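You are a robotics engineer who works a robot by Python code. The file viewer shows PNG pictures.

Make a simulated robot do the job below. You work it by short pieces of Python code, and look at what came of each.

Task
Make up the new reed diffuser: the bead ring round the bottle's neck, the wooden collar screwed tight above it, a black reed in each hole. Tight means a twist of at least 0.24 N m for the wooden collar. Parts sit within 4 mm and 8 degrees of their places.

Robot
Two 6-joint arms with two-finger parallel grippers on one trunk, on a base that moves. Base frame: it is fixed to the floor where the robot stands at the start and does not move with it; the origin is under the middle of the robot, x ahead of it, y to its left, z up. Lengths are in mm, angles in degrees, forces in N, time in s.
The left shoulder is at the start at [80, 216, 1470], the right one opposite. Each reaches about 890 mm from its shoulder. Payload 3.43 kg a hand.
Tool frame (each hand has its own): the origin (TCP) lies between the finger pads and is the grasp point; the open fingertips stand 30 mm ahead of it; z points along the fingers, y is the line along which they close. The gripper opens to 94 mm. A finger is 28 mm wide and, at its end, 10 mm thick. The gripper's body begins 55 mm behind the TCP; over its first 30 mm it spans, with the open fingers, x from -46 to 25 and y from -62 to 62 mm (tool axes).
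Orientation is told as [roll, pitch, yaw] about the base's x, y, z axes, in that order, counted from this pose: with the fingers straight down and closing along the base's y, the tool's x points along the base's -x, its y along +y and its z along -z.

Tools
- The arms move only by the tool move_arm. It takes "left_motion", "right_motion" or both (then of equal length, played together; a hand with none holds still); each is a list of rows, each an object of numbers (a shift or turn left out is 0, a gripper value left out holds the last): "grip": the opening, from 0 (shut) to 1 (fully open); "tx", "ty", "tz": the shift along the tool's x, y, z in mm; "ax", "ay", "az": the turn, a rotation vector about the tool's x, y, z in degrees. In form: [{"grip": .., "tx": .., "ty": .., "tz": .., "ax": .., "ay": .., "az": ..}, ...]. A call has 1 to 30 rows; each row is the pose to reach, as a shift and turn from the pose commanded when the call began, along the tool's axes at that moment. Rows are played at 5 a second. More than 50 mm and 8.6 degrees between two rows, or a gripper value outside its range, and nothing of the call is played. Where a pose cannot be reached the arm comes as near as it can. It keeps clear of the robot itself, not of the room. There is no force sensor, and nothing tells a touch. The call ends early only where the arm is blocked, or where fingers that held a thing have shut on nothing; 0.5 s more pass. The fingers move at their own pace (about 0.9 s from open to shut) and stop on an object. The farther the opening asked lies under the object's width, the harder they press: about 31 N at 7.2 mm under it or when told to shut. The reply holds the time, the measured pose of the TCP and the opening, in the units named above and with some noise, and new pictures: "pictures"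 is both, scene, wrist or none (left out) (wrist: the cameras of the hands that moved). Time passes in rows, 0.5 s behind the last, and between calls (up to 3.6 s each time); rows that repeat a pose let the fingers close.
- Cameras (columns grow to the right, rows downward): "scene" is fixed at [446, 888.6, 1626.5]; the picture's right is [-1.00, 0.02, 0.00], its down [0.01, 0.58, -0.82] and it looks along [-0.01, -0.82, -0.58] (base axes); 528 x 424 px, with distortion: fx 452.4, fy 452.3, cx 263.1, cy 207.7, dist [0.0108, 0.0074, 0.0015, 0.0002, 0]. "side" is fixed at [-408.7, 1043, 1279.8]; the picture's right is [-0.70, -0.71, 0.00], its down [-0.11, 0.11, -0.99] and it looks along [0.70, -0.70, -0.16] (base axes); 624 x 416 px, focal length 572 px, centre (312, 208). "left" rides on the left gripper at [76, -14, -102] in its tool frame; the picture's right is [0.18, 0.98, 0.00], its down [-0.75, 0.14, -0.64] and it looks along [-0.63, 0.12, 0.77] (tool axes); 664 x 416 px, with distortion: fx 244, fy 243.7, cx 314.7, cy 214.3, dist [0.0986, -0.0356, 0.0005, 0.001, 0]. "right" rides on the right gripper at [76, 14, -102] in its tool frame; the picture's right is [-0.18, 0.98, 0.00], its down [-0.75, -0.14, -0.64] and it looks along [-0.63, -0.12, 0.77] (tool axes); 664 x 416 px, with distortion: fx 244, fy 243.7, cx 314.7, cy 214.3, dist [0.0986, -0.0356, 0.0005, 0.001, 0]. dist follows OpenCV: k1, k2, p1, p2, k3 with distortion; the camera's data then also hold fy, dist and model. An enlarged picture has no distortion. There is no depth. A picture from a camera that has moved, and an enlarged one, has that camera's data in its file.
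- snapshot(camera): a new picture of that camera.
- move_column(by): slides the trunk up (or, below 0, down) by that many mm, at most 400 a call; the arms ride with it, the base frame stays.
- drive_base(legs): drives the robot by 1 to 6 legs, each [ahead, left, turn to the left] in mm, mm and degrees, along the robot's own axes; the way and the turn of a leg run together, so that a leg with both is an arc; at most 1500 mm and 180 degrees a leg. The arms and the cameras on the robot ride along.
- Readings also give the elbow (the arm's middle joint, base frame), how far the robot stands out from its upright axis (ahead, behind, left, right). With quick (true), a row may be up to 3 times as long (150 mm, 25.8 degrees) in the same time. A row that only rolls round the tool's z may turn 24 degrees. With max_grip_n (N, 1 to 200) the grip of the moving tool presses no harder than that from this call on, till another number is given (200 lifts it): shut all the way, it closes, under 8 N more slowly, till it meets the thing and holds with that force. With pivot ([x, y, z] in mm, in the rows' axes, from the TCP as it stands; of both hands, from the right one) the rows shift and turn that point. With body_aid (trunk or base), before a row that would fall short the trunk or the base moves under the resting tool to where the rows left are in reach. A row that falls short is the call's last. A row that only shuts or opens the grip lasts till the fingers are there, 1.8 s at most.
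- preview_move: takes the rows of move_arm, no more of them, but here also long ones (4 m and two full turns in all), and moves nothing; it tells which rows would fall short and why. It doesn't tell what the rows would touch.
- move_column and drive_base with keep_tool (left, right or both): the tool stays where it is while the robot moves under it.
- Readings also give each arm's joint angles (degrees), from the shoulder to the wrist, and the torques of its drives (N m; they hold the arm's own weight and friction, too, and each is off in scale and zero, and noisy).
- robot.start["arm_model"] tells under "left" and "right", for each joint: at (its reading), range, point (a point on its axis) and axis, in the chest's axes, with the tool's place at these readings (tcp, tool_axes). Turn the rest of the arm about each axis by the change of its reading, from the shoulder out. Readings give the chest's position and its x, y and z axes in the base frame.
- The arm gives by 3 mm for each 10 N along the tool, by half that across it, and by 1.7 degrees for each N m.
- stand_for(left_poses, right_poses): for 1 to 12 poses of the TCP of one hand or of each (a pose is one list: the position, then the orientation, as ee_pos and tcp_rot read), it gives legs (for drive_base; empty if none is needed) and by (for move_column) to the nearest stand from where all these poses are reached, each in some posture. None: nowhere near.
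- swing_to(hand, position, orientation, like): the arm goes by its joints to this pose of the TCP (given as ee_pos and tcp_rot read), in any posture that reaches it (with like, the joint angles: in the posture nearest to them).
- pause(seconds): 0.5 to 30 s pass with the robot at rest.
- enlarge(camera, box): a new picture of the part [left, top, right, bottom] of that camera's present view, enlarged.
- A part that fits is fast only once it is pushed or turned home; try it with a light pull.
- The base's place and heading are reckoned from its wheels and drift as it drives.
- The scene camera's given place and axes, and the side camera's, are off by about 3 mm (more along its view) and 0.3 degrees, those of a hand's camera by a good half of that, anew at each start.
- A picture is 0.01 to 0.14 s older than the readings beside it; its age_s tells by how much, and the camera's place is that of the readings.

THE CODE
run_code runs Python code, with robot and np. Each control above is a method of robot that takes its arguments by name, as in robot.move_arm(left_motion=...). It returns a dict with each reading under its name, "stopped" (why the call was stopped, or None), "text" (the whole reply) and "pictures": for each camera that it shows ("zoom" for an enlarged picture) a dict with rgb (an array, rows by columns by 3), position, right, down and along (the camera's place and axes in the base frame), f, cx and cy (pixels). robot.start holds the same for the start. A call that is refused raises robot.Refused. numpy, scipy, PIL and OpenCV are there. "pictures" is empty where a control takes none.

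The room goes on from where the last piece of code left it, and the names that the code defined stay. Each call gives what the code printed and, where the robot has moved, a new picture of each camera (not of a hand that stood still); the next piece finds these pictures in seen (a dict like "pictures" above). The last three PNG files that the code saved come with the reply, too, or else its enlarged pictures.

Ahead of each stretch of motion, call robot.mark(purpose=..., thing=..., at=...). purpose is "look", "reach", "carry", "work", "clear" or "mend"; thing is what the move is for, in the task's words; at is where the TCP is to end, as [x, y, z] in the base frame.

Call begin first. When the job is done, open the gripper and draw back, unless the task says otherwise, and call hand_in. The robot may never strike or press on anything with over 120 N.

Request:
begin()

```text
The code runs in /workdir/runs/start0.
clock: 0.0
left_ee_pos: [456.7, 565.9, 998.7]
left_tcp_rot: [-0.1, 0.0, 0.1]
left_grip_width: 93.8
left_joint angles: [42.9, 26.9, 0.0, 77.2, 0.0, -104.1, -42.9]
left_joint torques: [-0.38, 16.44, -0.08, 6.45, -0.05, 0.04, 0.06]
left_elbow: [224.7, 352.3, 1162.9]
right_ee_pos: [421.1, -188.1, 999.7]
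right_tcp_rot: [0.1, 0.0, 0.0]
right_grip_width: 94.1
right_joint angles: [-4.7, 0.0, 0.0, 114.4, 0.0, -114.4, 4.6]
right_joint torques: [0.15, 12.55, 0.59, 4.69, 0.08, -0.01, -0.11]
right_elbow: [115.6, -215.2, 1108.1]
trunk travel left (down, up): [-801.0, 39.0]
robot x, y, heading: [0.3, -0.6, -0.0]
stands out: [510.0, 332.0, 628.0, 304.0]
chest position: [1.5, -0.4, 1470.4]
chest axes: [[1.0, 0.0, -0.0002], [0.0, 1.0, -0.0001], [0.0002, 0.0001, 1.0]]
at 0 s; pictures: scene, right, left, side
```

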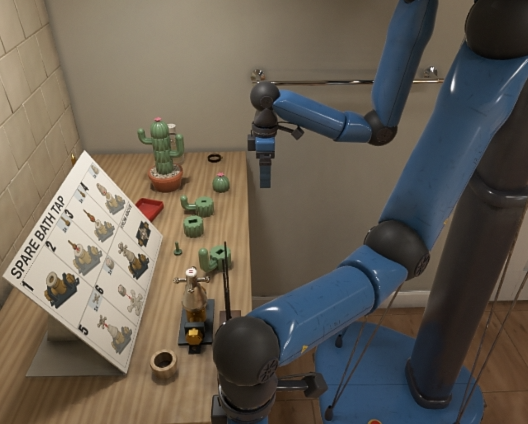

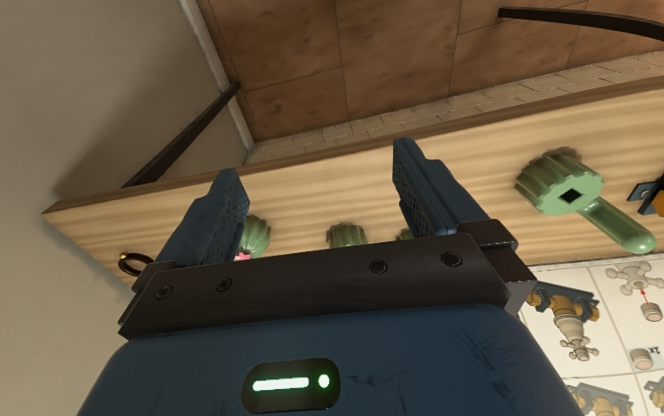

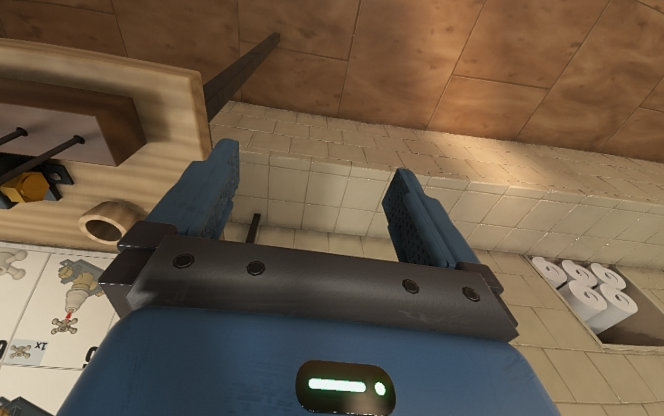

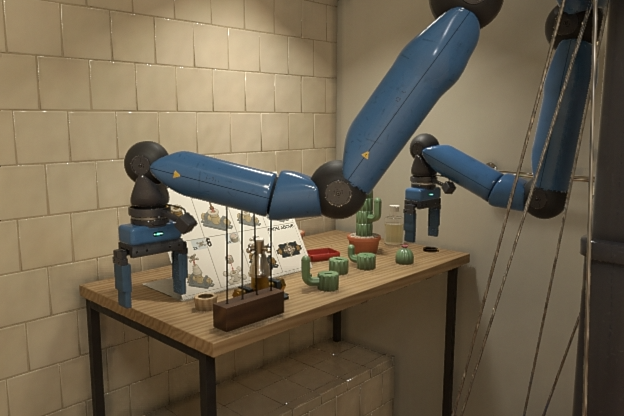

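```python
from PIL import Image
import json
print(robot.start.keys())
print(robot.start['arm_model'])
def sv(p,name):
    Image.fromarray(p['rgb']).save(name)
def enl(cam,box,name):
    r=robot.enlarge(camera=cam,box=box)
    p=r['pictures']['zoom']
    sv(p,name)
    print({k:(v if k!='rgb' else v.shape) for k,v in p.items()})
    return p
z1=enl('side',[170,190,330,350],'a.png')
z2=enl('side',[340,180,460,280],'b.png')
z3=enl('scene',[130,100,250,220],'c.png')
```

```text
dict_keys(['stopped', 'text', 'clock', 'left_ee_pos', 'left_tcp_rot', 'left_grip_width', 'left_joint angles', 'left_joint torques', 'left_elbow', 'right_ee_pos', 'right_tcp_rot', 'right_grip_width', 'right_joint angles', 'right_joint torques', 'right_elbow', 'trunk travel left (down, up)', 'robot x, y, heading', 'stands out', 'chest position', 'chest axes', 'pictures', 'arm_model'])
{'left': {'at': [42.91, 26.88, 0.0, 77.24, 0.0, -104.12, -42.91], 'range': [[-107.0, 107.0], [-66.0, 124.0], [0.0, 0.0], [2.0, 147.0], [-164.0, 164.0], [-115.0, 115.0], [-172.0, 172.0]], 'point': [[79.7, 215.5, 102.1], [79.7, 215.5, 0.2], [115.7, 249.0, -96.7], [224.0, 349.6, -306.3], [302.8, 422.8, -317.3], [456.1, 565.4, -264.6], [456.1, 565.4, -334.6]], 'axis': [[-0.0002, -0.0001, 1.0], [0.6809, -0.7324, 0.0001], [0.0, 0.0, 0.0], [0.6809, -0.7324, 0.0001], [-0.7102, -0.6603, -0.2441], [0.6809, -0.7324, 0.0], [-0.0002, -0.0001, 1.0]], 'slides': [False, False, False, False, False, False, False], 'tcp': [456.2, 565.5, -469.6], 'tool_axes': [[-1.0, -0.0001, -0.0002], [-0.0001, 1.0, 0.0001], [0.0002, 0.0001, -1.0]]}, 'right': {'at': [-4.67, 0.03, 0.0, 114.37, -0.02, -114.39, 4.63], 'range': [[-107.0, 107.0], [-66.0, 124.0], [0.0, 0.0], [2.0, 147.0], [-164.0, 164.0], [-115.0, 115.0], [-172.0, 172.0]], 'point': [[79.7, -215.8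, 102.1], [79.7, -215.8, 0.2], [79.8, -215.7, -108.5], [116.9, -212.7, -362.2], [224.3, -203.9, -353.9], [420.3, -187.9, -264.7], [420.3, -187.9, -334.7]], 'axis': [[0.0002, 0.0001, -1.0], [0.0814, -0.9967, -0.0001], [0.0, 0.0, 0.0], [0.0814, -0.9967, -0.0001], [0.9076, 0.0741, 0.4133], [0.0813, -0.9967, 0.0002], [0.0004, -0.0002, -1.0]], 'slides': [False, False, False, False, False, False, False], 'tcp': [420.4, -188.0, -469.7], 'tool_axes': [[-1.0, -0.0006, -0.0004], [-0.0006, 1.0, -0.0002], [0.0004, -0.0002, -1.0]]}}
{'position': array([-408.7, 1043. , 1279.8]), 'right': array([-0.7049, -0.7094,  0.    ]), 'down': array([-0.1129,  0.1122, -0.9873]), 'along': array([ 0.7003, -0.6959, -0.1592]), 'f': 1485.8, 'cx': 473.2, 'cy': 46.8, 'age_s': 0.038, 'rgb': (416, 624, 3)}
{'position': array([-408.7, 1043. , 1279.8]), 'right': array([-0.7049, -0.7094,  0.    ]), 'down': array([-0.1129,  0.1122, -0.9873]), 'along': array([ 0.7003, -0.6959, -0.1592]), 'f': 2377.3, 'cx': -54.1, 'cy': 116.5, 'age_s': 0.038, 'rgb': (416, 624, 3)}
{'position': array([ 446. ,  888.6, 1626.5]), 'right': array([-0.9999,  0.0168,  0.    ]), 'down': array([ 0.0097,  0.5768, -0.8168]), 'along': array([-0.0138, -0.8167, -0.5769]), 'f': 1601.2, 'cx': 522.3, 'cy': 381.3, 'age_s': 0.047, 'rgb': (425, 528, 3)}
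at 0 s; pictures: a.png, b.png, c.png
```

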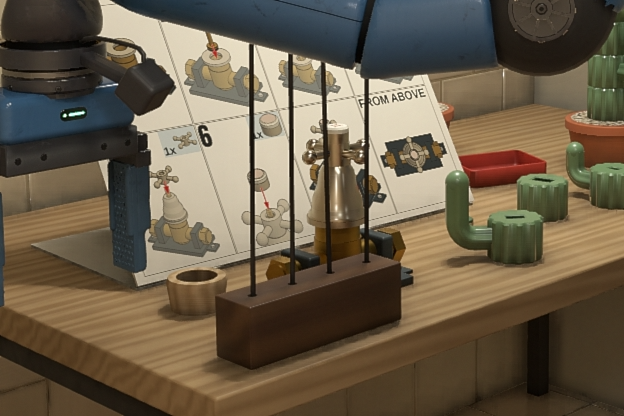

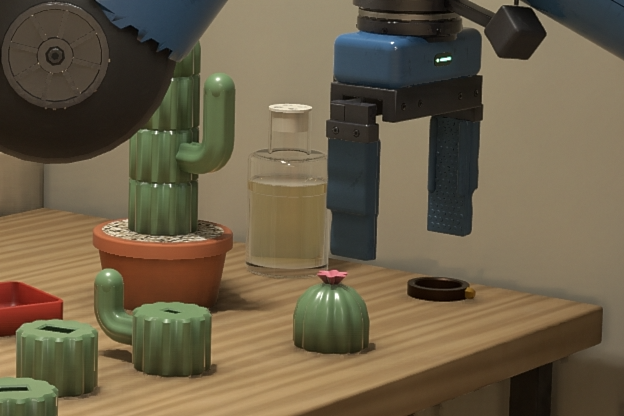

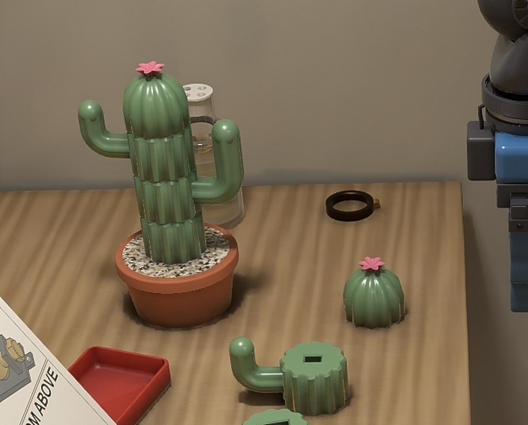

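```python
zb_side=enl('side',[374,196,418,252],'a.png')
zb_sc=enl('scene',[155,115,195,175],'b.png')
zr_sc=enl('scene',[195,142,235,172],'c.png')
```

```text
{'position': array([-408.7, 1043. , 1279.8]), 'right': array([-0.7049, -0.7094,  0.    ]), 'down': array([-0.1129,  0.1122, -0.9873]), 'along': array([ 0.7003, -0.6959, -0.1592]), 'f': 4245.2, 'cx': -312.0, 'cy': 89.1, 'age_s': 0.038, 'rgb': (416, 624, 3)}
{'position': array([ 446. ,  888.6, 1626.5]), 'right': array([-0.9999,  0.0168,  0.    ]), 'down': array([ 0.0097,  0.5768, -0.8168]), 'along': array([-0.0138, -0.8167, -0.5769]), 'f': 3202.5, 'cx': 887.4, 'cy': 656.6, 'age_s': 0.047, 'rgb': (425, 528, 3)}
{'position': array([ 446. ,  888.6, 1626.5]), 'right': array([-0.9999,  0.0168,  0.    ]), 'down': array([ 0.0097,  0.5768, -0.8168]), 'along': array([-0.0138, -0.8167, -0.5769]), 'f': 5976.5, 'cx': 899.4, 'cy': 882.1, 'age_s': 0.047, 'rgb': (425, 528, 3)}
at 0 s; pictures: a.png, b.png, c.png
```

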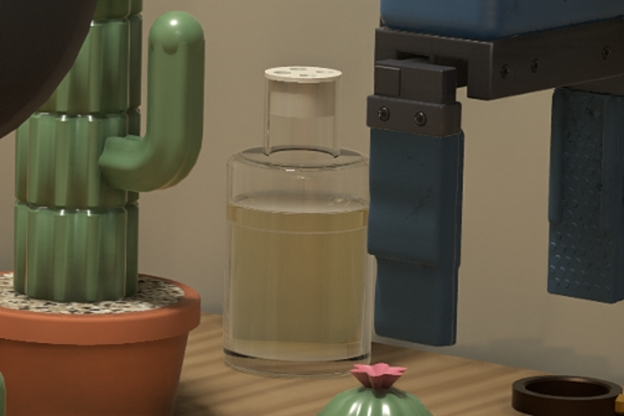

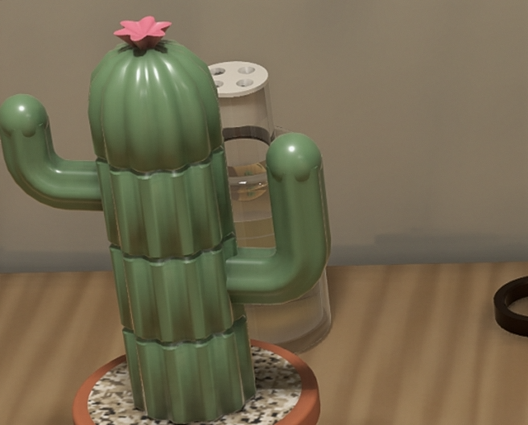

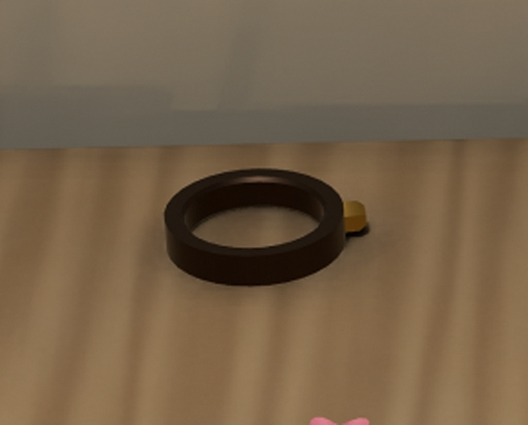

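```python
zc_sc=enl('scene',[135,335,195,395],'a.png')
zreed_sc=enl('scene',[170,230,270,350],'b.png')
zr_side=enl('side',[410,235,450,262],'c.png')
```

```text
{'position': array([ 446. ,  888.6, 1626.5]), 'right': array([-0.9999,  0.0168,  0.    ]), 'down': array([ 0.0097,  0.5768, -0.8168]), 'along': array([-0.0138, -0.8167, -0.5769]), 'f': 3224.6, 'cx': 961.2, 'cy': -904.5, 'age_s': 0.047, 'rgb': (425, 528, 3)}
{'position': array([ 446. ,  888.6, 1626.5]), 'right': array([-0.9999,  0.0168,  0.    ]), 'down': array([ 0.0097,  0.5768, -0.8168]), 'along': array([-0.0138, -0.8167, -0.5769]), 'f': 1606.8, 'cx': 416.8, 'cy': -79.2, 'age_s': 0.047, 'rgb': (425, 528, 3)}
{'position': array([-408.7, 1043. , 1279.8]), 'right': array([-0.7049, -0.7094,  0.    ]), 'down': array([-0.1129,  0.1122, -0.9873]), 'along': array([ 0.7003, -0.6959, -0.1592]), 'f': 8805.0, 'cx': -1506.1, 'cy': -416.0, 'age_s': 0.038, 'rgb': (416, 624, 3)}
at 0 s; pictures: a.png, b.png, c.png
```

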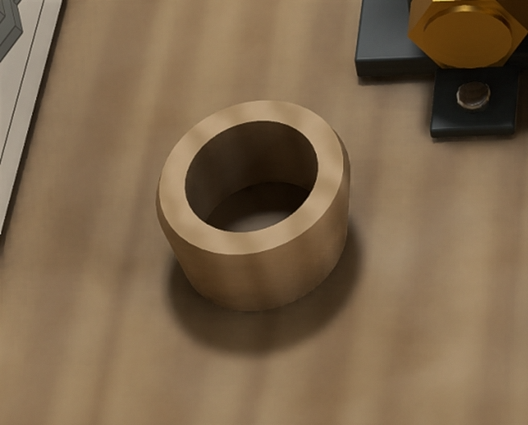

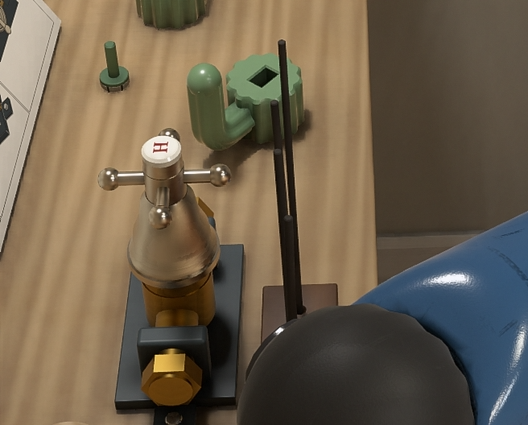

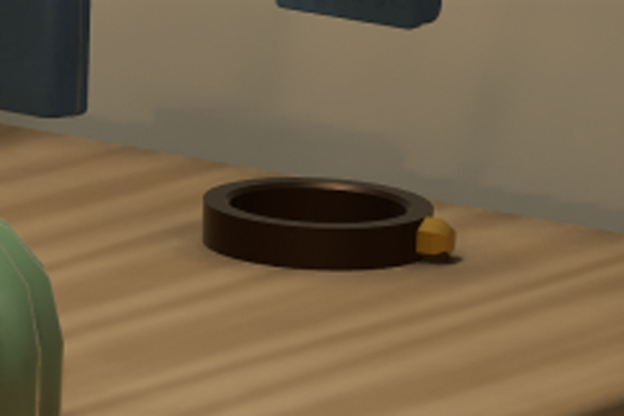

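```python
import cv2
from scipy.spatial.transform import Rotation as Rot
np.set_printoptions(precision=2,suppress=True)
def ray(p,u,v):
    f=p['f']; fy=p.get('fy',f)
    if 'dist' in p and p['dist'] is not None:
        K=np.array([[f,0,p['cx']],[0,fy,p['cy']],[0,0,1]])
        x,y=cv2.undistortPointsIter(np.array([[[u,v]]],float),K,np.array(p['dist'],float),None,None,(3,100,1e-10))[0,0]
    else:
        x=(u-p['cx'])/f;y=(v-p['cy'])/fy
    d=np.array(p['along'])+x*np.array(p['right'])+y*np.array(p['down'])
    return np.array(p['position'],float),d/np.linalg.norm(d)
def proj(p,X):
    X=np.asarray(X,float)
    d=X-np.array(p['position'])
    z=d@np.array(p['along']);x=d@np.array(p['right'])/z;y=d@np.array(p['down'])/z
    if 'dist' in p and p['dist'] is not None:
        k1,k2,p1,p2,k3=p['dist'];r2=x*x+y*y
        c=1+k1*r2+k2*r2*r2+k3*r2**3
        x,y=x*c+2*p1*x*y+p2*(r2+2*x*x),y*c+p1*(r2+2*y*y)+2*p2*x*y
    return np.stack([p['cx']+p['f']*x,p['cy']+p.get('fy',p['f'])*y],-1)
def tri(*obs):
    A=np.zeros((3,3));b=np.zeros(3);rs=[]
    for p,u,v in obs:
        o,d=ray(p,u,v);M=np.eye(3)-np.outer(d,d);A+=M;b+=M@o;rs.append((o,M))
    X=np.linalg.solve(A,b)
    return X,[round(float(np.linalg.norm(M@(X-o))),2) for o,M in rs]
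def onz(p,u,v,z):
    o,d=ray(p,u,v);return o+d*(z-o[2])/d[2]
S=robot.start['pictures']
print({k:(v if k!='rgb' else v.shape) for k,v in S['left'].items()})
print('ring top',tri((zr_sc,254,212),(zr_side,318,202)))
print('bottle top',tri((zb_sc,231,78),(zb_side,303,73)))
print('collar top',tri((zc_sc,251,176),(z1,197,276)))
print('cactus flower',tri((z3,371,262),(z2,333,274)))
X=tri((zr_sc,254,212),(zr_side,318,202))[0]
print('ring dia',181/zr_sc['f']*((X-zr_sc['position'])@zr_sc['along']),232/zr_side['f']*((X-zr_side['position'])@zr_side['along']))
zreed_side=enl('side',[190,180,310,340],'a.png')
zc_side=enl('side',[185,282,225,318],'b.png')
zl=enl('left',[0,80,220,270],'c.png')
```

```text
{'position': array([ 378.4,  551.7, 1101.5]), 'right': array([-0.18,  0.98,  0.  ]), 'down': array([0.75, 0.14, 0.64]), 'along': array([ 0.63,  0.12, -0.77]), 'f': 244.0, 'cx': 314.7, 'cy': 214.3, 'fy': 243.7, 'dist': array([ 0.1 , -0.04,  0.  ,  0.  ,  0.  ]), 'model': 'radial', 'age_s': 0.035, 'rgb': (416, 664, 3)}
ring top (array([ 593.39, -492.84,  863.19]), [4.01, 4.01])
bottle top (array([ 728.1 , -478.54,  987.41]), [4.07, 4.07])
collar top (array([629.71, 343.2 , 883.21]), [2.24, 2.24])
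cactus flower (array([ 558.65, -306.5 ,  906.3 ]), [3.86, 3.86])
ring dia 47.44327794652966 48.399464513121636
{'position': array([-408.7, 1043. , 1279.8]), 'right': array([-0.7 , -0.71,  0.  ]), 'down': array([-0.11,  0.11, -0.99]), 'along': array([ 0.7 , -0.7 , -0.16]), 'f': 1485.8, 'cx': 473.2, 'cy': 72.8, 'age_s': 0.038, 'rgb': (416, 624, 3)}
{'position': array([-408.7, 1043. , 1279.8]), 'right': array([-0.7 , -0.71,  0.  ]), 'down': array([-0.11,  0.11, -0.99]), 'along': array([ 0.7 , -0.7 , -0.16]), 'f': 6603.7, 'cx': 1548.4, 'cy': -855.1, 'age_s': 0.038, 'rgb': (416, 624, 3)}
{'position': array([ 378.4,  551.7, 1101.5]), 'right': array([-0.18,  0.98,  0.  ]), 'down': array([0.75, 0.14, 0.64]), 'along': array([ 0.63,  0.12, -0.77]), 'f': 547.7, 'cx': 768.4, 'cy': 292.0, 'age_s': 0.035, 'rgb': (415, 664, 3)}
at 0 s; pictures: a.png, b.png, c.png
```

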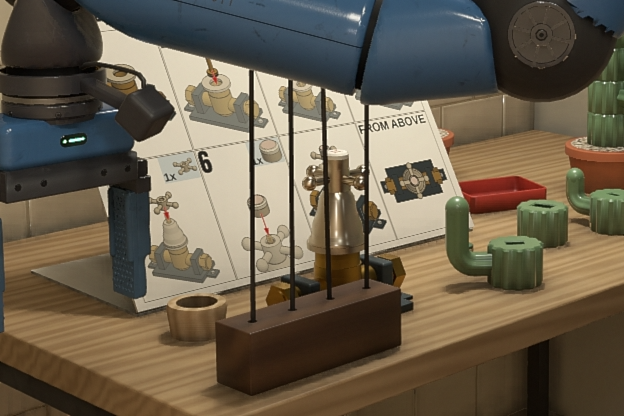

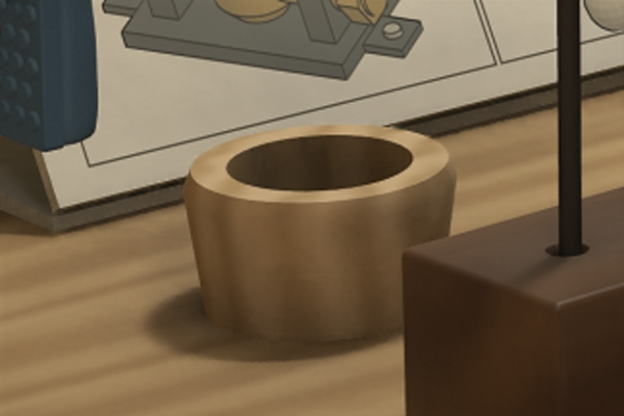

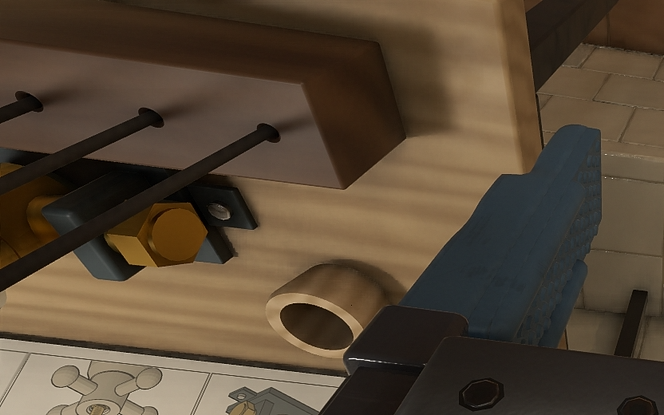

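```python
zw_sc=enl('scene',[200,55,340,200],'a.png')
zw_side=enl('side',[395,120,535,275],'b.png')
zw_r=enl('right',[20,40,290,300],'c.png')
```

```text
{'position': array([ 446. ,  888.6, 1626.5]), 'right': array([-1.  ,  0.02,  0.  ]), 'down': array([ 0.01,  0.58, -0.82]), 'along': array([-0.01, -0.82, -0.58]), 'f': 1325.3, 'cx': 243.7, 'cy': 447.5, 'age_s': 0.047, 'rgb': (425, 528, 3)}
{'position': array([-408.7, 1043. , 1279.8]), 'right': array([-0.7 , -0.71,  0.  ]), 'down': array([-0.11,  0.11, -0.99]), 'along': array([ 0.7 , -0.7 , -0.16]), 'f': 1533.8, 'cx': -98.6, 'cy': 236.2, 'age_s': 0.038, 'rgb': (416, 624, 3)}
{'position': array([ 343.9, -173.8, 1101.2]), 'right': array([ 0.18,  0.98, -0.  ]), 'down': array([ 0.75, -0.14,  0.64]), 'along': array([ 0.63, -0.12, -0.77]), 'f': 400.5, 'cx': 579.9, 'cy': 275.8, 'age_s': 0.037, 'rgb': (415, 664, 3)}
at 0 s; pictures: a.png, b.png, c.png
```

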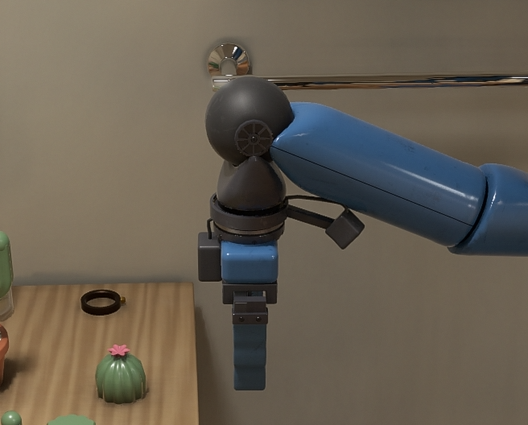

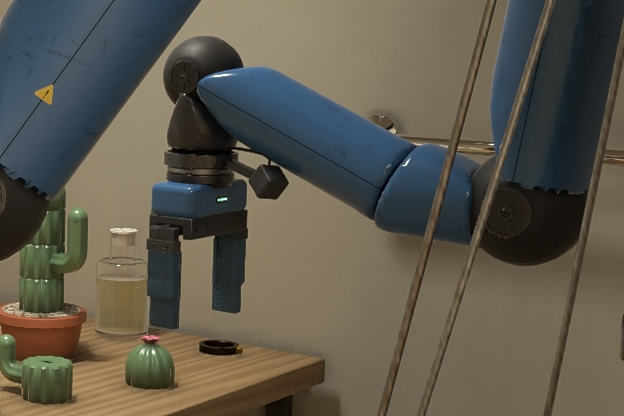

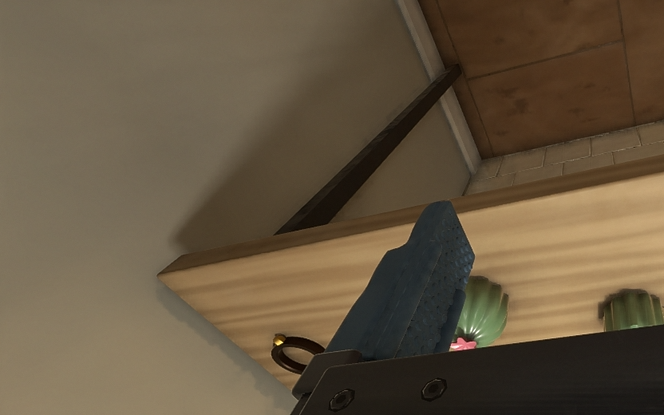

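```python
zg_side=enl('side',[70,135,230,320],'a.png')
zt_side=enl('side',[383,200,406,222],'b.png')
zt_sc=enl('scene',[162,119,182,135],'c.png')
```

```text
{'position': array([-408.7, 1043. , 1279.8]), 'right': array([-0.7 , -0.71,  0.  ]), 'down': array([-0.11,  0.11, -0.99]), 'along': array([ 0.7 , -0.7 , -0.16]), 'f': 1285.0, 'cx': 676.3, 'cy': 164.2, 'age_s': 0.038, 'rgb': (416, 624, 3)}
{'position': array([-408.7, 1043. , 1279.8]), 'right': array([-0.7 , -0.71,  0.  ]), 'down': array([-0.11,  0.11, -0.99]), 'along': array([ 0.7 , -0.7 , -0.16]), 'f': 9143.6, 'cx': -1008.0, 'cy': 160.0, 'age_s': 0.038, 'rgb': (416, 624, 3)}
{'position': array([ 446. ,  888.6, 1626.5]), 'right': array([-1.  ,  0.02,  0.  ]), 'down': array([ 0.01,  0.58, -0.82]), 'along': array([-0.01, -0.82, -0.58]), 'f': 7084.3, 'cx': 1690.1, 'cy': 1477.0, 'age_s': 0.047, 'rgb': (425, 528, 3)}
at 0 s; pictures: a.png, b.png, c.png
```

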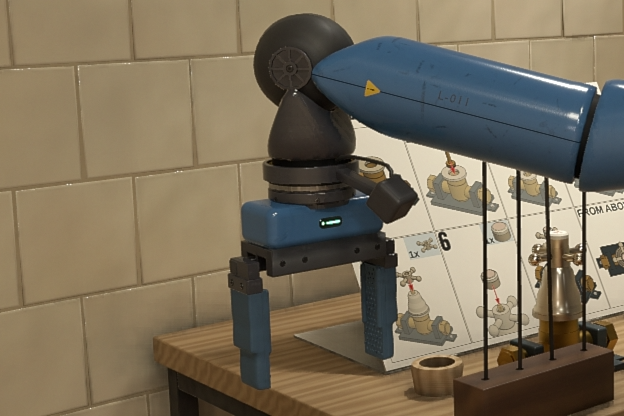

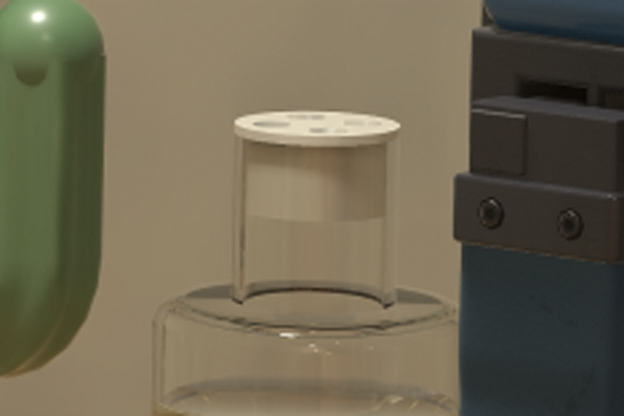

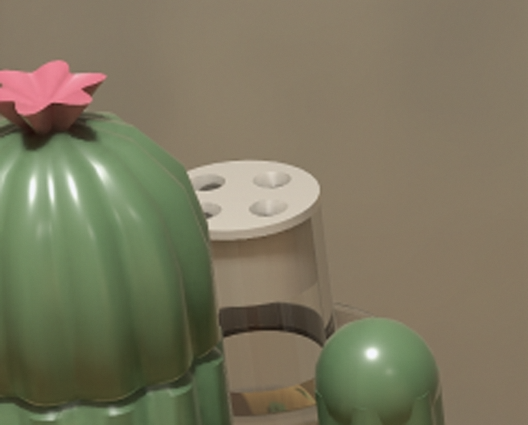

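```python
R0=np.diag([-1.,1,-1])
def Rm(rpy): return Rot.from_euler('xyz',rpy,degrees=True).as_matrix()@R0
def rpy(R): return Rot.from_matrix(R@R0.T).as_euler('xyz',degrees=True)
def pose(r,h): return np.array(r[h+'_ee_pos'],float),Rm(r[h+'_tcp_rot'])
def enl(cam,box,name=None):
    p=robot.enlarge(camera=cam,box=[int(round(b)) for b in box])['pictures']['zoom']
    if name: sv(p,name)
    return p
def draw(p,pts,name,col=(255,0,0),r=2,img=None):
    im=(p['rgb'] if img is None else img).copy()
    for X in pts:
        u,v=proj(p,X)
        if abs(u)<5000 and abs(v)<5000: cv2.circle(im,(int(round(u*16)),int(round(v*16))),r*16,col,-1,cv2.LINE_AA,4)
    if name: Image.fromarray(im).save(name)
    return im
st=robot.start
def tips(r,h):
    P,R=pose(r,h);w=r[h+'_grip_width']/2
    return [P+R@np.array([x,s*y,30]) for x in(-14,14) for s in(-1,1) for y in (w,w+10)]
f1=enl('scene',[245,160,285,195]);draw(f1,tips(st,'right'),'a.png')
f2=enl('side',[395,210,450,250]);draw(f2,tips(st,'right'),'b.png')
f3=enl('side',[110,265,195,315]);draw(f3,tips(st,'left'),'c.png')
```

```text
at 0 s; pictures: a.png, b.png, c.png
```

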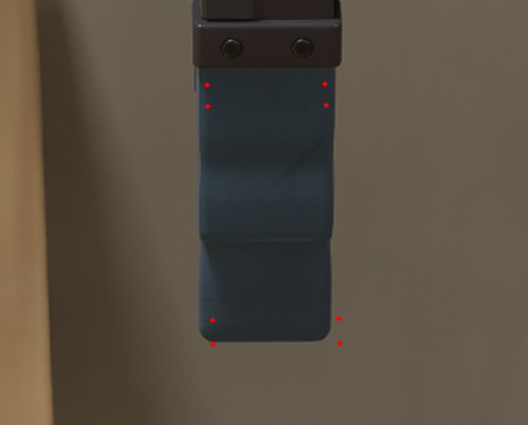

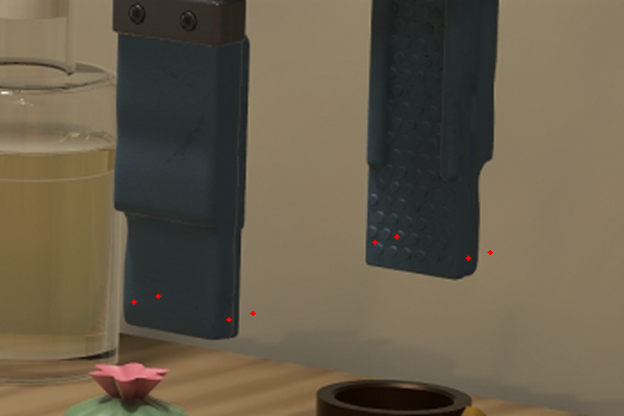

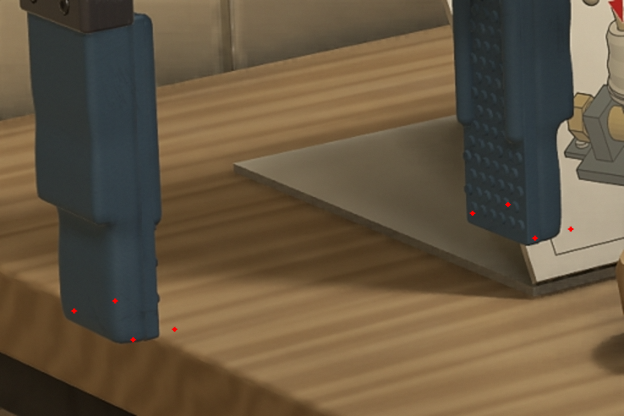

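```python
g1=enl('right',[490,130,664,270],'a.png')
g2=enl('scene',[190,235,245,280],'b.png')
g3=enl('side',[296,250,356,296],'c.png')
```

```text
at 0 s; pictures: a.png, b.png, c.png
```

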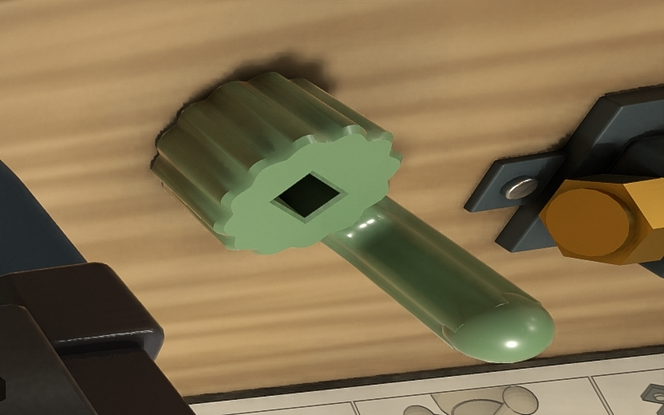

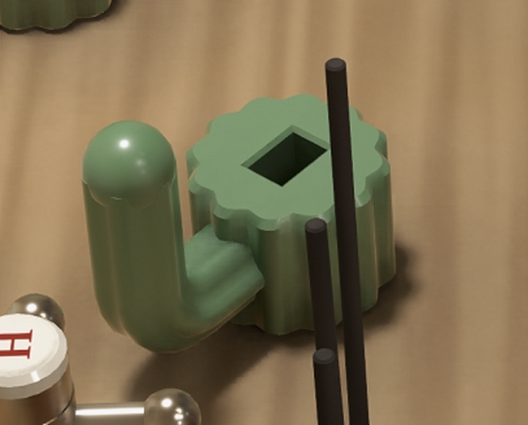

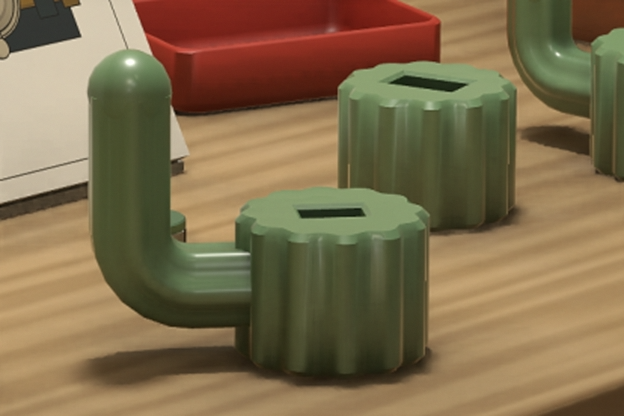

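```python
g4=enl('side',[208,280,292,336],'a.png')
g5=enl('left',[0,85,150,180],'b.png')
g6=enl('right',[35,190,175,290],'c.png')
```

```text
at 0 s; pictures: a.png, b.png, c.png
```

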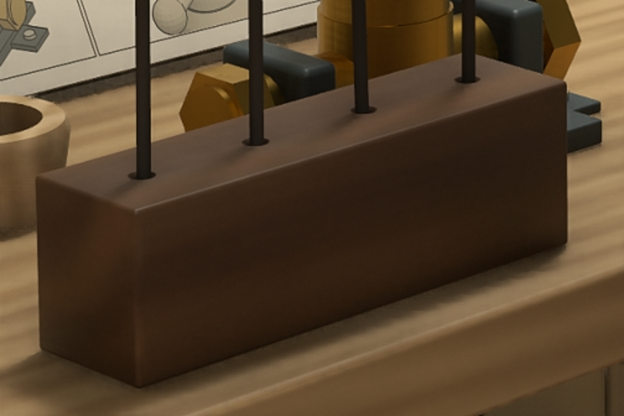

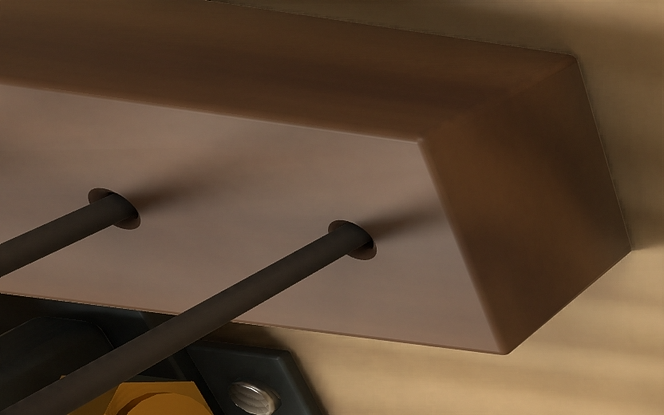

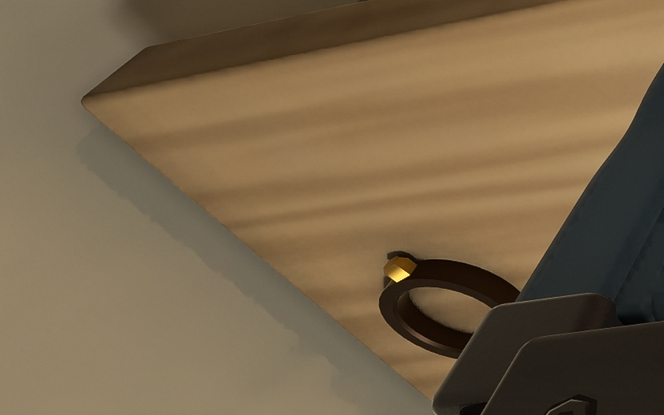

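```python
from scipy.optimize import least_squares
def corr(p,c):
    # c: rotation (deg, camera axes), translation (mm, camera axes)
    q=dict(p);A=np.stack([p['right'],p['down'],p['along']],1).astype(float)
    u,s,vt=np.linalg.svd(A);A=u@vt
    B=A@Rot.from_rotvec(np.radians(c[:3])).as_matrix()
    q['right'],q['down'],q['along']=B[:,0],B[:,1],B[:,2]
    q['position']=np.array(p['position'])+A@c[3:]
    return q
PR,RR=pose(st,'right');PL,RL=pose(st,'left')
known=[('scene',f1,(265,343),PR+RR@[0,57,30]),
('side',f2,(171,332.5),PR+RR@[0,57,30]),('side',f2,(411.5,272),PR+RR@[0,-47,30]),
('side',f3,(89.5,330.5),PL+RL@[0,57,30]),('side',f3,(496.5,233.5),PL+RL@[0,-47,30])]
feat={
'ring':[('scene',zr_sc,254,212),('side',zr_side,318,202)],
'bead':[('scene',zr_sc,353,216),('side',zr_side,435,236),('right',g6,400,269)],
'btop':[('scene',zt_sc,238,196),('side',zt_side,318,124)],
'collar':[('scene',zc_sc,251.5,176.5),('side',zc_side,319.5,163),('left',zl,317,326)],
'seg':[('scene',g2,287,155),('side',g3,331,211),('right',g1,309,196)],
'segball':[('scene',g2,129,167),('side',g3,129,89)],
'blkA':[('side',g4,135,211),('left',g5,420,140)],
'blkB':[('side',g4,36,177),('left',g5,506,355)],
'blkA0':[('side',g4,139,388),('left',g5,576,55)],
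'blkB0':[('side',g4,40,349),('left',g5,632,250)],
'h1':[('side',g4,142,176),('left',g5,352.5,240)],
'h2':[('side',g4,256,142),('left',g5,114.5,209)],
'tcorner':[('scene',z3,461,181),('side',z2,602,308),('right',g6,81,99)],
'flower':[('scene',z3,371,262),('side',z2,333,274)],
'screw':[('scene',zc_sc,473,95),('left',g5,253,399)],
}
cams=['scene','side','left','right'];names=list(feat)
X0=np.array([tri(*[(p,u,v) for c,p,u,v in feat[n]])[0] for n in names])
sig={'scene':[.3]*3+[3,3,5],'side':[.3]*3+[3,3,5],'left':[.18]*3+[1.7,1.7,2.5],'right':[.18]*3+[1.7,1.7,2.5]}
def res(x):
    C={c:x[6*i:6*i+6] for i,c in enumerate(cams)};Xs=x[24:].reshape(-1,3);r=[]
    for c in cams: r+=list(C[c]/np.array(sig[c]))
    for c,p,uv,X in known:
        q=corr(p,C[c]);d=(X-q['position'])@q['along'];r+=list((proj(q,X)-uv)*d/q['f']/0.8)
    for n,X in zip(names,Xs):
        for c,p,u,v in feat[n]:
            q=corr(p,C[c]);d=(X-q['position'])@q['along'];r+=list((proj(q,X)-[u,v])*d/q['f']/0.5)
    return np.array(r)
sol=least_squares(res,np.r_[np.zeros(24),X0.ravel()],loss='soft_l1')
CC={c:sol.x[6*i:6*i+6] for i,c in enumerate(cams)};print(CC)
XS=dict(zip(names,sol.x[24:].reshape(-1,3)))
for n in names: print(n,XS[n])
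print(res(sol.x))
sc=lambda p:corr(p,CC['scene']);sd=lambda p:corr(p,CC['side']);cl=lambda p:corr(p,CC['left']);cr=lambda p:corr(p,CC['right'])
print('rail mount',tri((sc(zw_sc),230,62),(sd(zw_side),383,130)))
print('skirting/floor',onz(cr(zw_r),482,159,0),onz(cr(zw_r),420,0,0), onz(sc(S['scene']),270,311,0),onz(sc(S['scene']),500,305,0))
print('step floor line',onz(cr(zw_r),660,124,0))
print('leg foot',onz(cr(zw_r),459,70,0))
```

```text
{'scene': array([-0.1 ,  0.05, -0.07,  1.14, -0.8 , -1.56]), 'side': array([ 0.16,  0.07, -0.28,  0.14, -0.08, -0.01]), 'left': array([-0.  , -0.1 , -0.07, -1.34,  0.33, -2.61]), 'right': array([-0.01, -0.06,  0.09, -0.32,  1.05, -3.55])}
ring [ 588.77 -486.21  868.99]
bead [ 563.49 -491.03  865.27]
btop [ 723.08 -472.13  992.59]
collar [626.24 344.56 885.87]
seg [535.39  44.61 898.7 ]
segball [569.4   89.41 934.49]
blkA [474.21 400.14 908.2 ]
blkB [517.45 401.37 907.41]
blkA0 [473.52 400.64 859.32]
blkB0 [517.16 401.68 858.61]
h1 [496.36 381.39 908.18]
h2 [497.76 341.33 908.37]
tcorner [ 481.29 -544.14  859.01]
flower [ 554.57 -301.38  911.27]
screw [572.82 303.04 864.96]
[-0.33  0.18 -0.22  0.38 -0.27 -0.31  0.54  0.24 -0.92  0.05 -0.03 -0.
 -0.   -0.57 -0.36 -0.79  0.2  -1.04 -0.06 -0.33  0.52 -0.19  0.62 -1.42
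  0.26 -1.48  0.01 -0.09 -0.08  0.21  0.69  0.11 -0.81 -0.23  0.13 -0.3
 -0.2   0.25  0.03 -0.89 -0.28  0.26  0.11 -0.37 -0.04  0.09  0.06 -0.08
  0.05 -0.01  0.22  0.02  0.15  0.19 -0.06  0.28  0.35  0.01  0.07  0.27
  0.18 -0.47 -0.36  0.33  0.04 -0.02  0.03  0.01 -0.03  0.01 -0.02 -0.01
 -0.26  0.1  -0.21 -0.07 -0.24  0.07 -0.19 -0.08  0.16 -0.09  0.13  0.02
  0.11 -0.09  0.1  -0.   -0.09  1.25  0.16 -0.37 -0.24  0.25 -0.22  0.56
  0.36 -0.45 -0.08  0.23 -0.18 -0.  ]
rail mount (array([ 433.75, -560.74, 1128.04]), [2.6, 2.6])
skirting/floor [ 766.71 -541.72    0.  ] [ 377.78 -551.62    0.  ] [ 385.37 -566.7    -0.  ] [-711.02 -590.52   -0.  ]
step floor line [761.15 -29.98   0.  ]
leg foot [ 532.16 -518.9     0.  ]
at 0 s; pictures: none, as the robot has not moved
```

```python
ZT=859.0
h1,h2=XS['h1'],XS['h2']
H=[onz(sd(g4),u,v,908.2) for u,v in[(142,176),(256,142),(364,110),(466,80)]]
print(H)
def ony(p,u,v,y):
    o,d=ray(p,u,v);return o+d*(y-o[1])/d[1]
def onx(p,u,v,x):
    o,d=ray(p,u,v);return o+d*(x-o[0])/d[0]
for (u,v),y in zip([(336,64),(316,225),(324,355)],[261,301,341]): print('reed top',ony(sc(g2),u,v,y))
print('cactus arm top',tri((sc(zb_sc),295,157),(sd(zb_side),176,38)))
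print('pot centre',tri((sc(z3),177,252),(sd(z2),163,229)))
pc=tri((sc(z3),177,252),(sd(z2),163,229))[0]
print('cactus top',ony(sc(z3),150,66,pc[1]))
print('tap top',tri((sc(zreed_sc),161,149),(sd(z1),338,126)))
print('rail bar',tri((sc(zw_sc),400,80),(sd(zw_side),470,147)))
k1=enl('scene',[0,140,200,390],'a.png')
k2=enl('scene',[290,250,528,424],'b.png')
k3=enl('side',[210,150,300,215],'c.png')
```

```text
[array([496.26, 381.57, 908.2 ]), array([498.11, 341.14, 908.2 ]), array([499.79, 301.01, 908.2 ]), array([501.3 , 261.39, 908.2 ])]
reed top [ 501.68  261.   1108.24]
reed top [ 503.51  301.   1103.29]
reed top [ 499.63  341.   1108.75]
cactus arm top (array([ 668.73, -313.07, 1030.29]), [0.76, 0.76])
pot centre (array([ 723.22, -316.18,  915.15]), [0.83, 0.83])
cactus top [ 724.   -316.18 1088.21]
tap top (array([ 574.88,  230.15, 1007.46]), [0.94, 0.94])
rail bar (array([ 265.3 , -431.83, 1140.83]), [10.09, 10.09])
at 0 s; pictures: a.png, b.png, c.png
```

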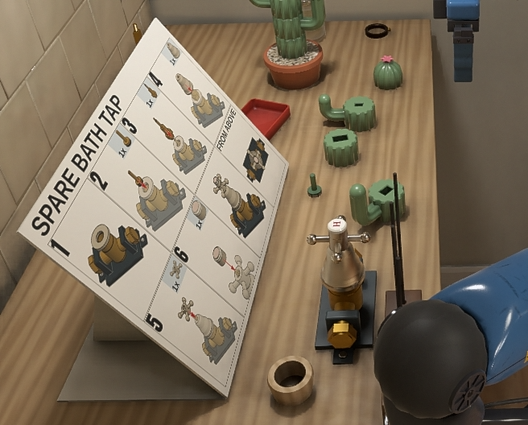

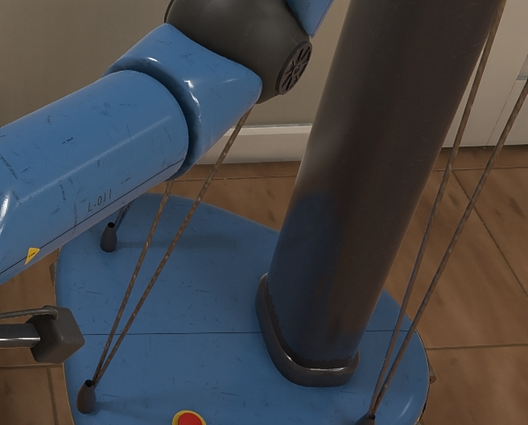

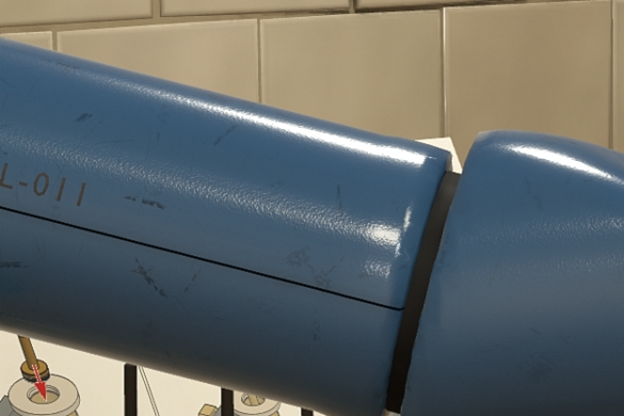

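```python
zb=ony(sc(k2),150,334,0);print(zb)
for n,uv in dict(front=(56,334),fr=(60,245),fr2=(100,205),fr3=(160,194),r=(270,228),back=(425,340),bl=(428,400),wFL=(86,405),wFR=(108,245),wBL=(368,425),colL=(310,385),colF=(258,300)).items():
    print(n,onz(sc(k2),*uv,zb[2]))
print('card bottom',onz(sc(k1),224,396,ZT+3),onz(sc(k1),290,165,ZT+3),'base back',onz(sc(k1),57,400,ZT+3))
cb=onz(sc(k1),224,396,ZT+3)
print('card top near',ony(sc(k1),18,231,cb[1]+5),'far',tri((sc(k1),156,17),(sd(k3),450,138)))
print('rail',ony(sc(S['scene']),253,83,-500),ony(sc(S['scene']),441,80,-518),onz(sc(S['scene']),253,83,1128),onz(sc(S['scene']),441,80,1128),onz(sc(S['scene']),431,73,1128))
# gripper side profile in scene view (y=-188 plane)
for n,uv in dict(balltop=(251,77),ballL=(205,120),camTip=(365,226),camTop=(348,208),camBot=(343,248),boxL=(198,257),boxTop=(205,235),boxBot=(205,280),flL=(210,215),flR=(288,215)).items():
    X=ony(sc(zw_sc),*uv,-185);print(n,RR.T@(X-PR))
print('wire',tri((sc(k2),250,110),(sd(S['side']),500,250)))
AM=st['arm_model']
def fk(h,q,full=False):
    m=AM[h];R=np.eye(3);t=np.zeros(3);pts=[];axs=[];Ts=[]
    for i in range(7):
        p=np.array(m['point'][i]);a=np.array(m['axis'][i])
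        pts.append(R@p+t);axs.append(R@a)
        if i!=2:
            a=a/np.linalg.norm(a);th=np.radians(q[i]-m['at'][i])
            K=np.array([[0,-a[2],a[1]],[a[2],0,-a[0]],[-a[1],a[0],0]])
            Ri=np.eye(3)+np.sin(th)*K+(1-np.cos(th))*K@K
            t=R@(p-Ri@p)+t;R=R@Ri
        Ts.append((R,t))
    P=R@np.array(m['tcp'])+t;Rt=R@np.array(m['tool_axes']).T
    return (P,Rt,np.array(pts),np.array(axs)) if full else (P,Rt)
ch=np.array(st['chest position'])
im=S['side']['rgb'];im2=S['scene']['rgb']
for h in('left','right'):
    P,Rt,pts,axs=fk(h,st[h+'_joint angles'],True)
    im=draw(sd(S['side']),pts+ch,None,img=im);im2=draw(sc(S['scene']),pts+ch,None,img=im2)
Image.fromarray(im).resize((1248,832)).save('a.png');Image.fromarray(im2).resize((1056,848)).save('b.png')
```

```text
[112.68   0.   269.84]
front [253.92  -2.25 269.84]
fr [ 229.47 -164.07  269.84]
fr2 [ 152.07 -245.36  269.84]
fr3 [  45.37 -267.58  269.84]
r [-123.43 -192.78  269.84]
back [-296.68   16.54  269.84]
bl [-262.29  110.45  269.84]
wFL [223.92 110.07 269.84]
wFR [ 151.05 -162.83  269.84]
wBL [-163.86  145.44  269.84]
colL [-101.99   85.18  269.84]
colF [-65.76 -55.97 269.84]
card bottom [702.04 355.37 862.  ] [694.68 -60.06 862.  ] base back [889.21 357.55 862.  ]
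card top near [ 845.39  360.37 1125.67] far (array([ 846.12,  -60.88, 1123.77]), [0.8, 0.8])
rail [ 452.42 -500.   1124.84] [-147.76 -518.   1124.81] [ 452.38 -491.28 1128.  ] [-144.   -509.07 1128.  ] [-133.52 -575.57 1128.  ]
balltop [   1.05    3.52 -243.31]
ballL [ -37.67    3.46 -206.3 ]
camTip [ 103.18    3.29 -107.16]
camTop [  87.2     3.32 -124.67]
camBot [ 84.54   3.25 -85.6 ]
boxL [-45.96   3.24 -77.54]
boxTop [-39.32   3.27 -99.32]
boxBot [-40.02   3.19 -54.17]
flL [ -34.61    3.31 -118.74]
flR [  34.36    3.31 -118.28]
wire (array([ 91.44, 166.55, 997.76]), [81.74, 81.74])
at 0 s; pictures: a.png, b.png
```

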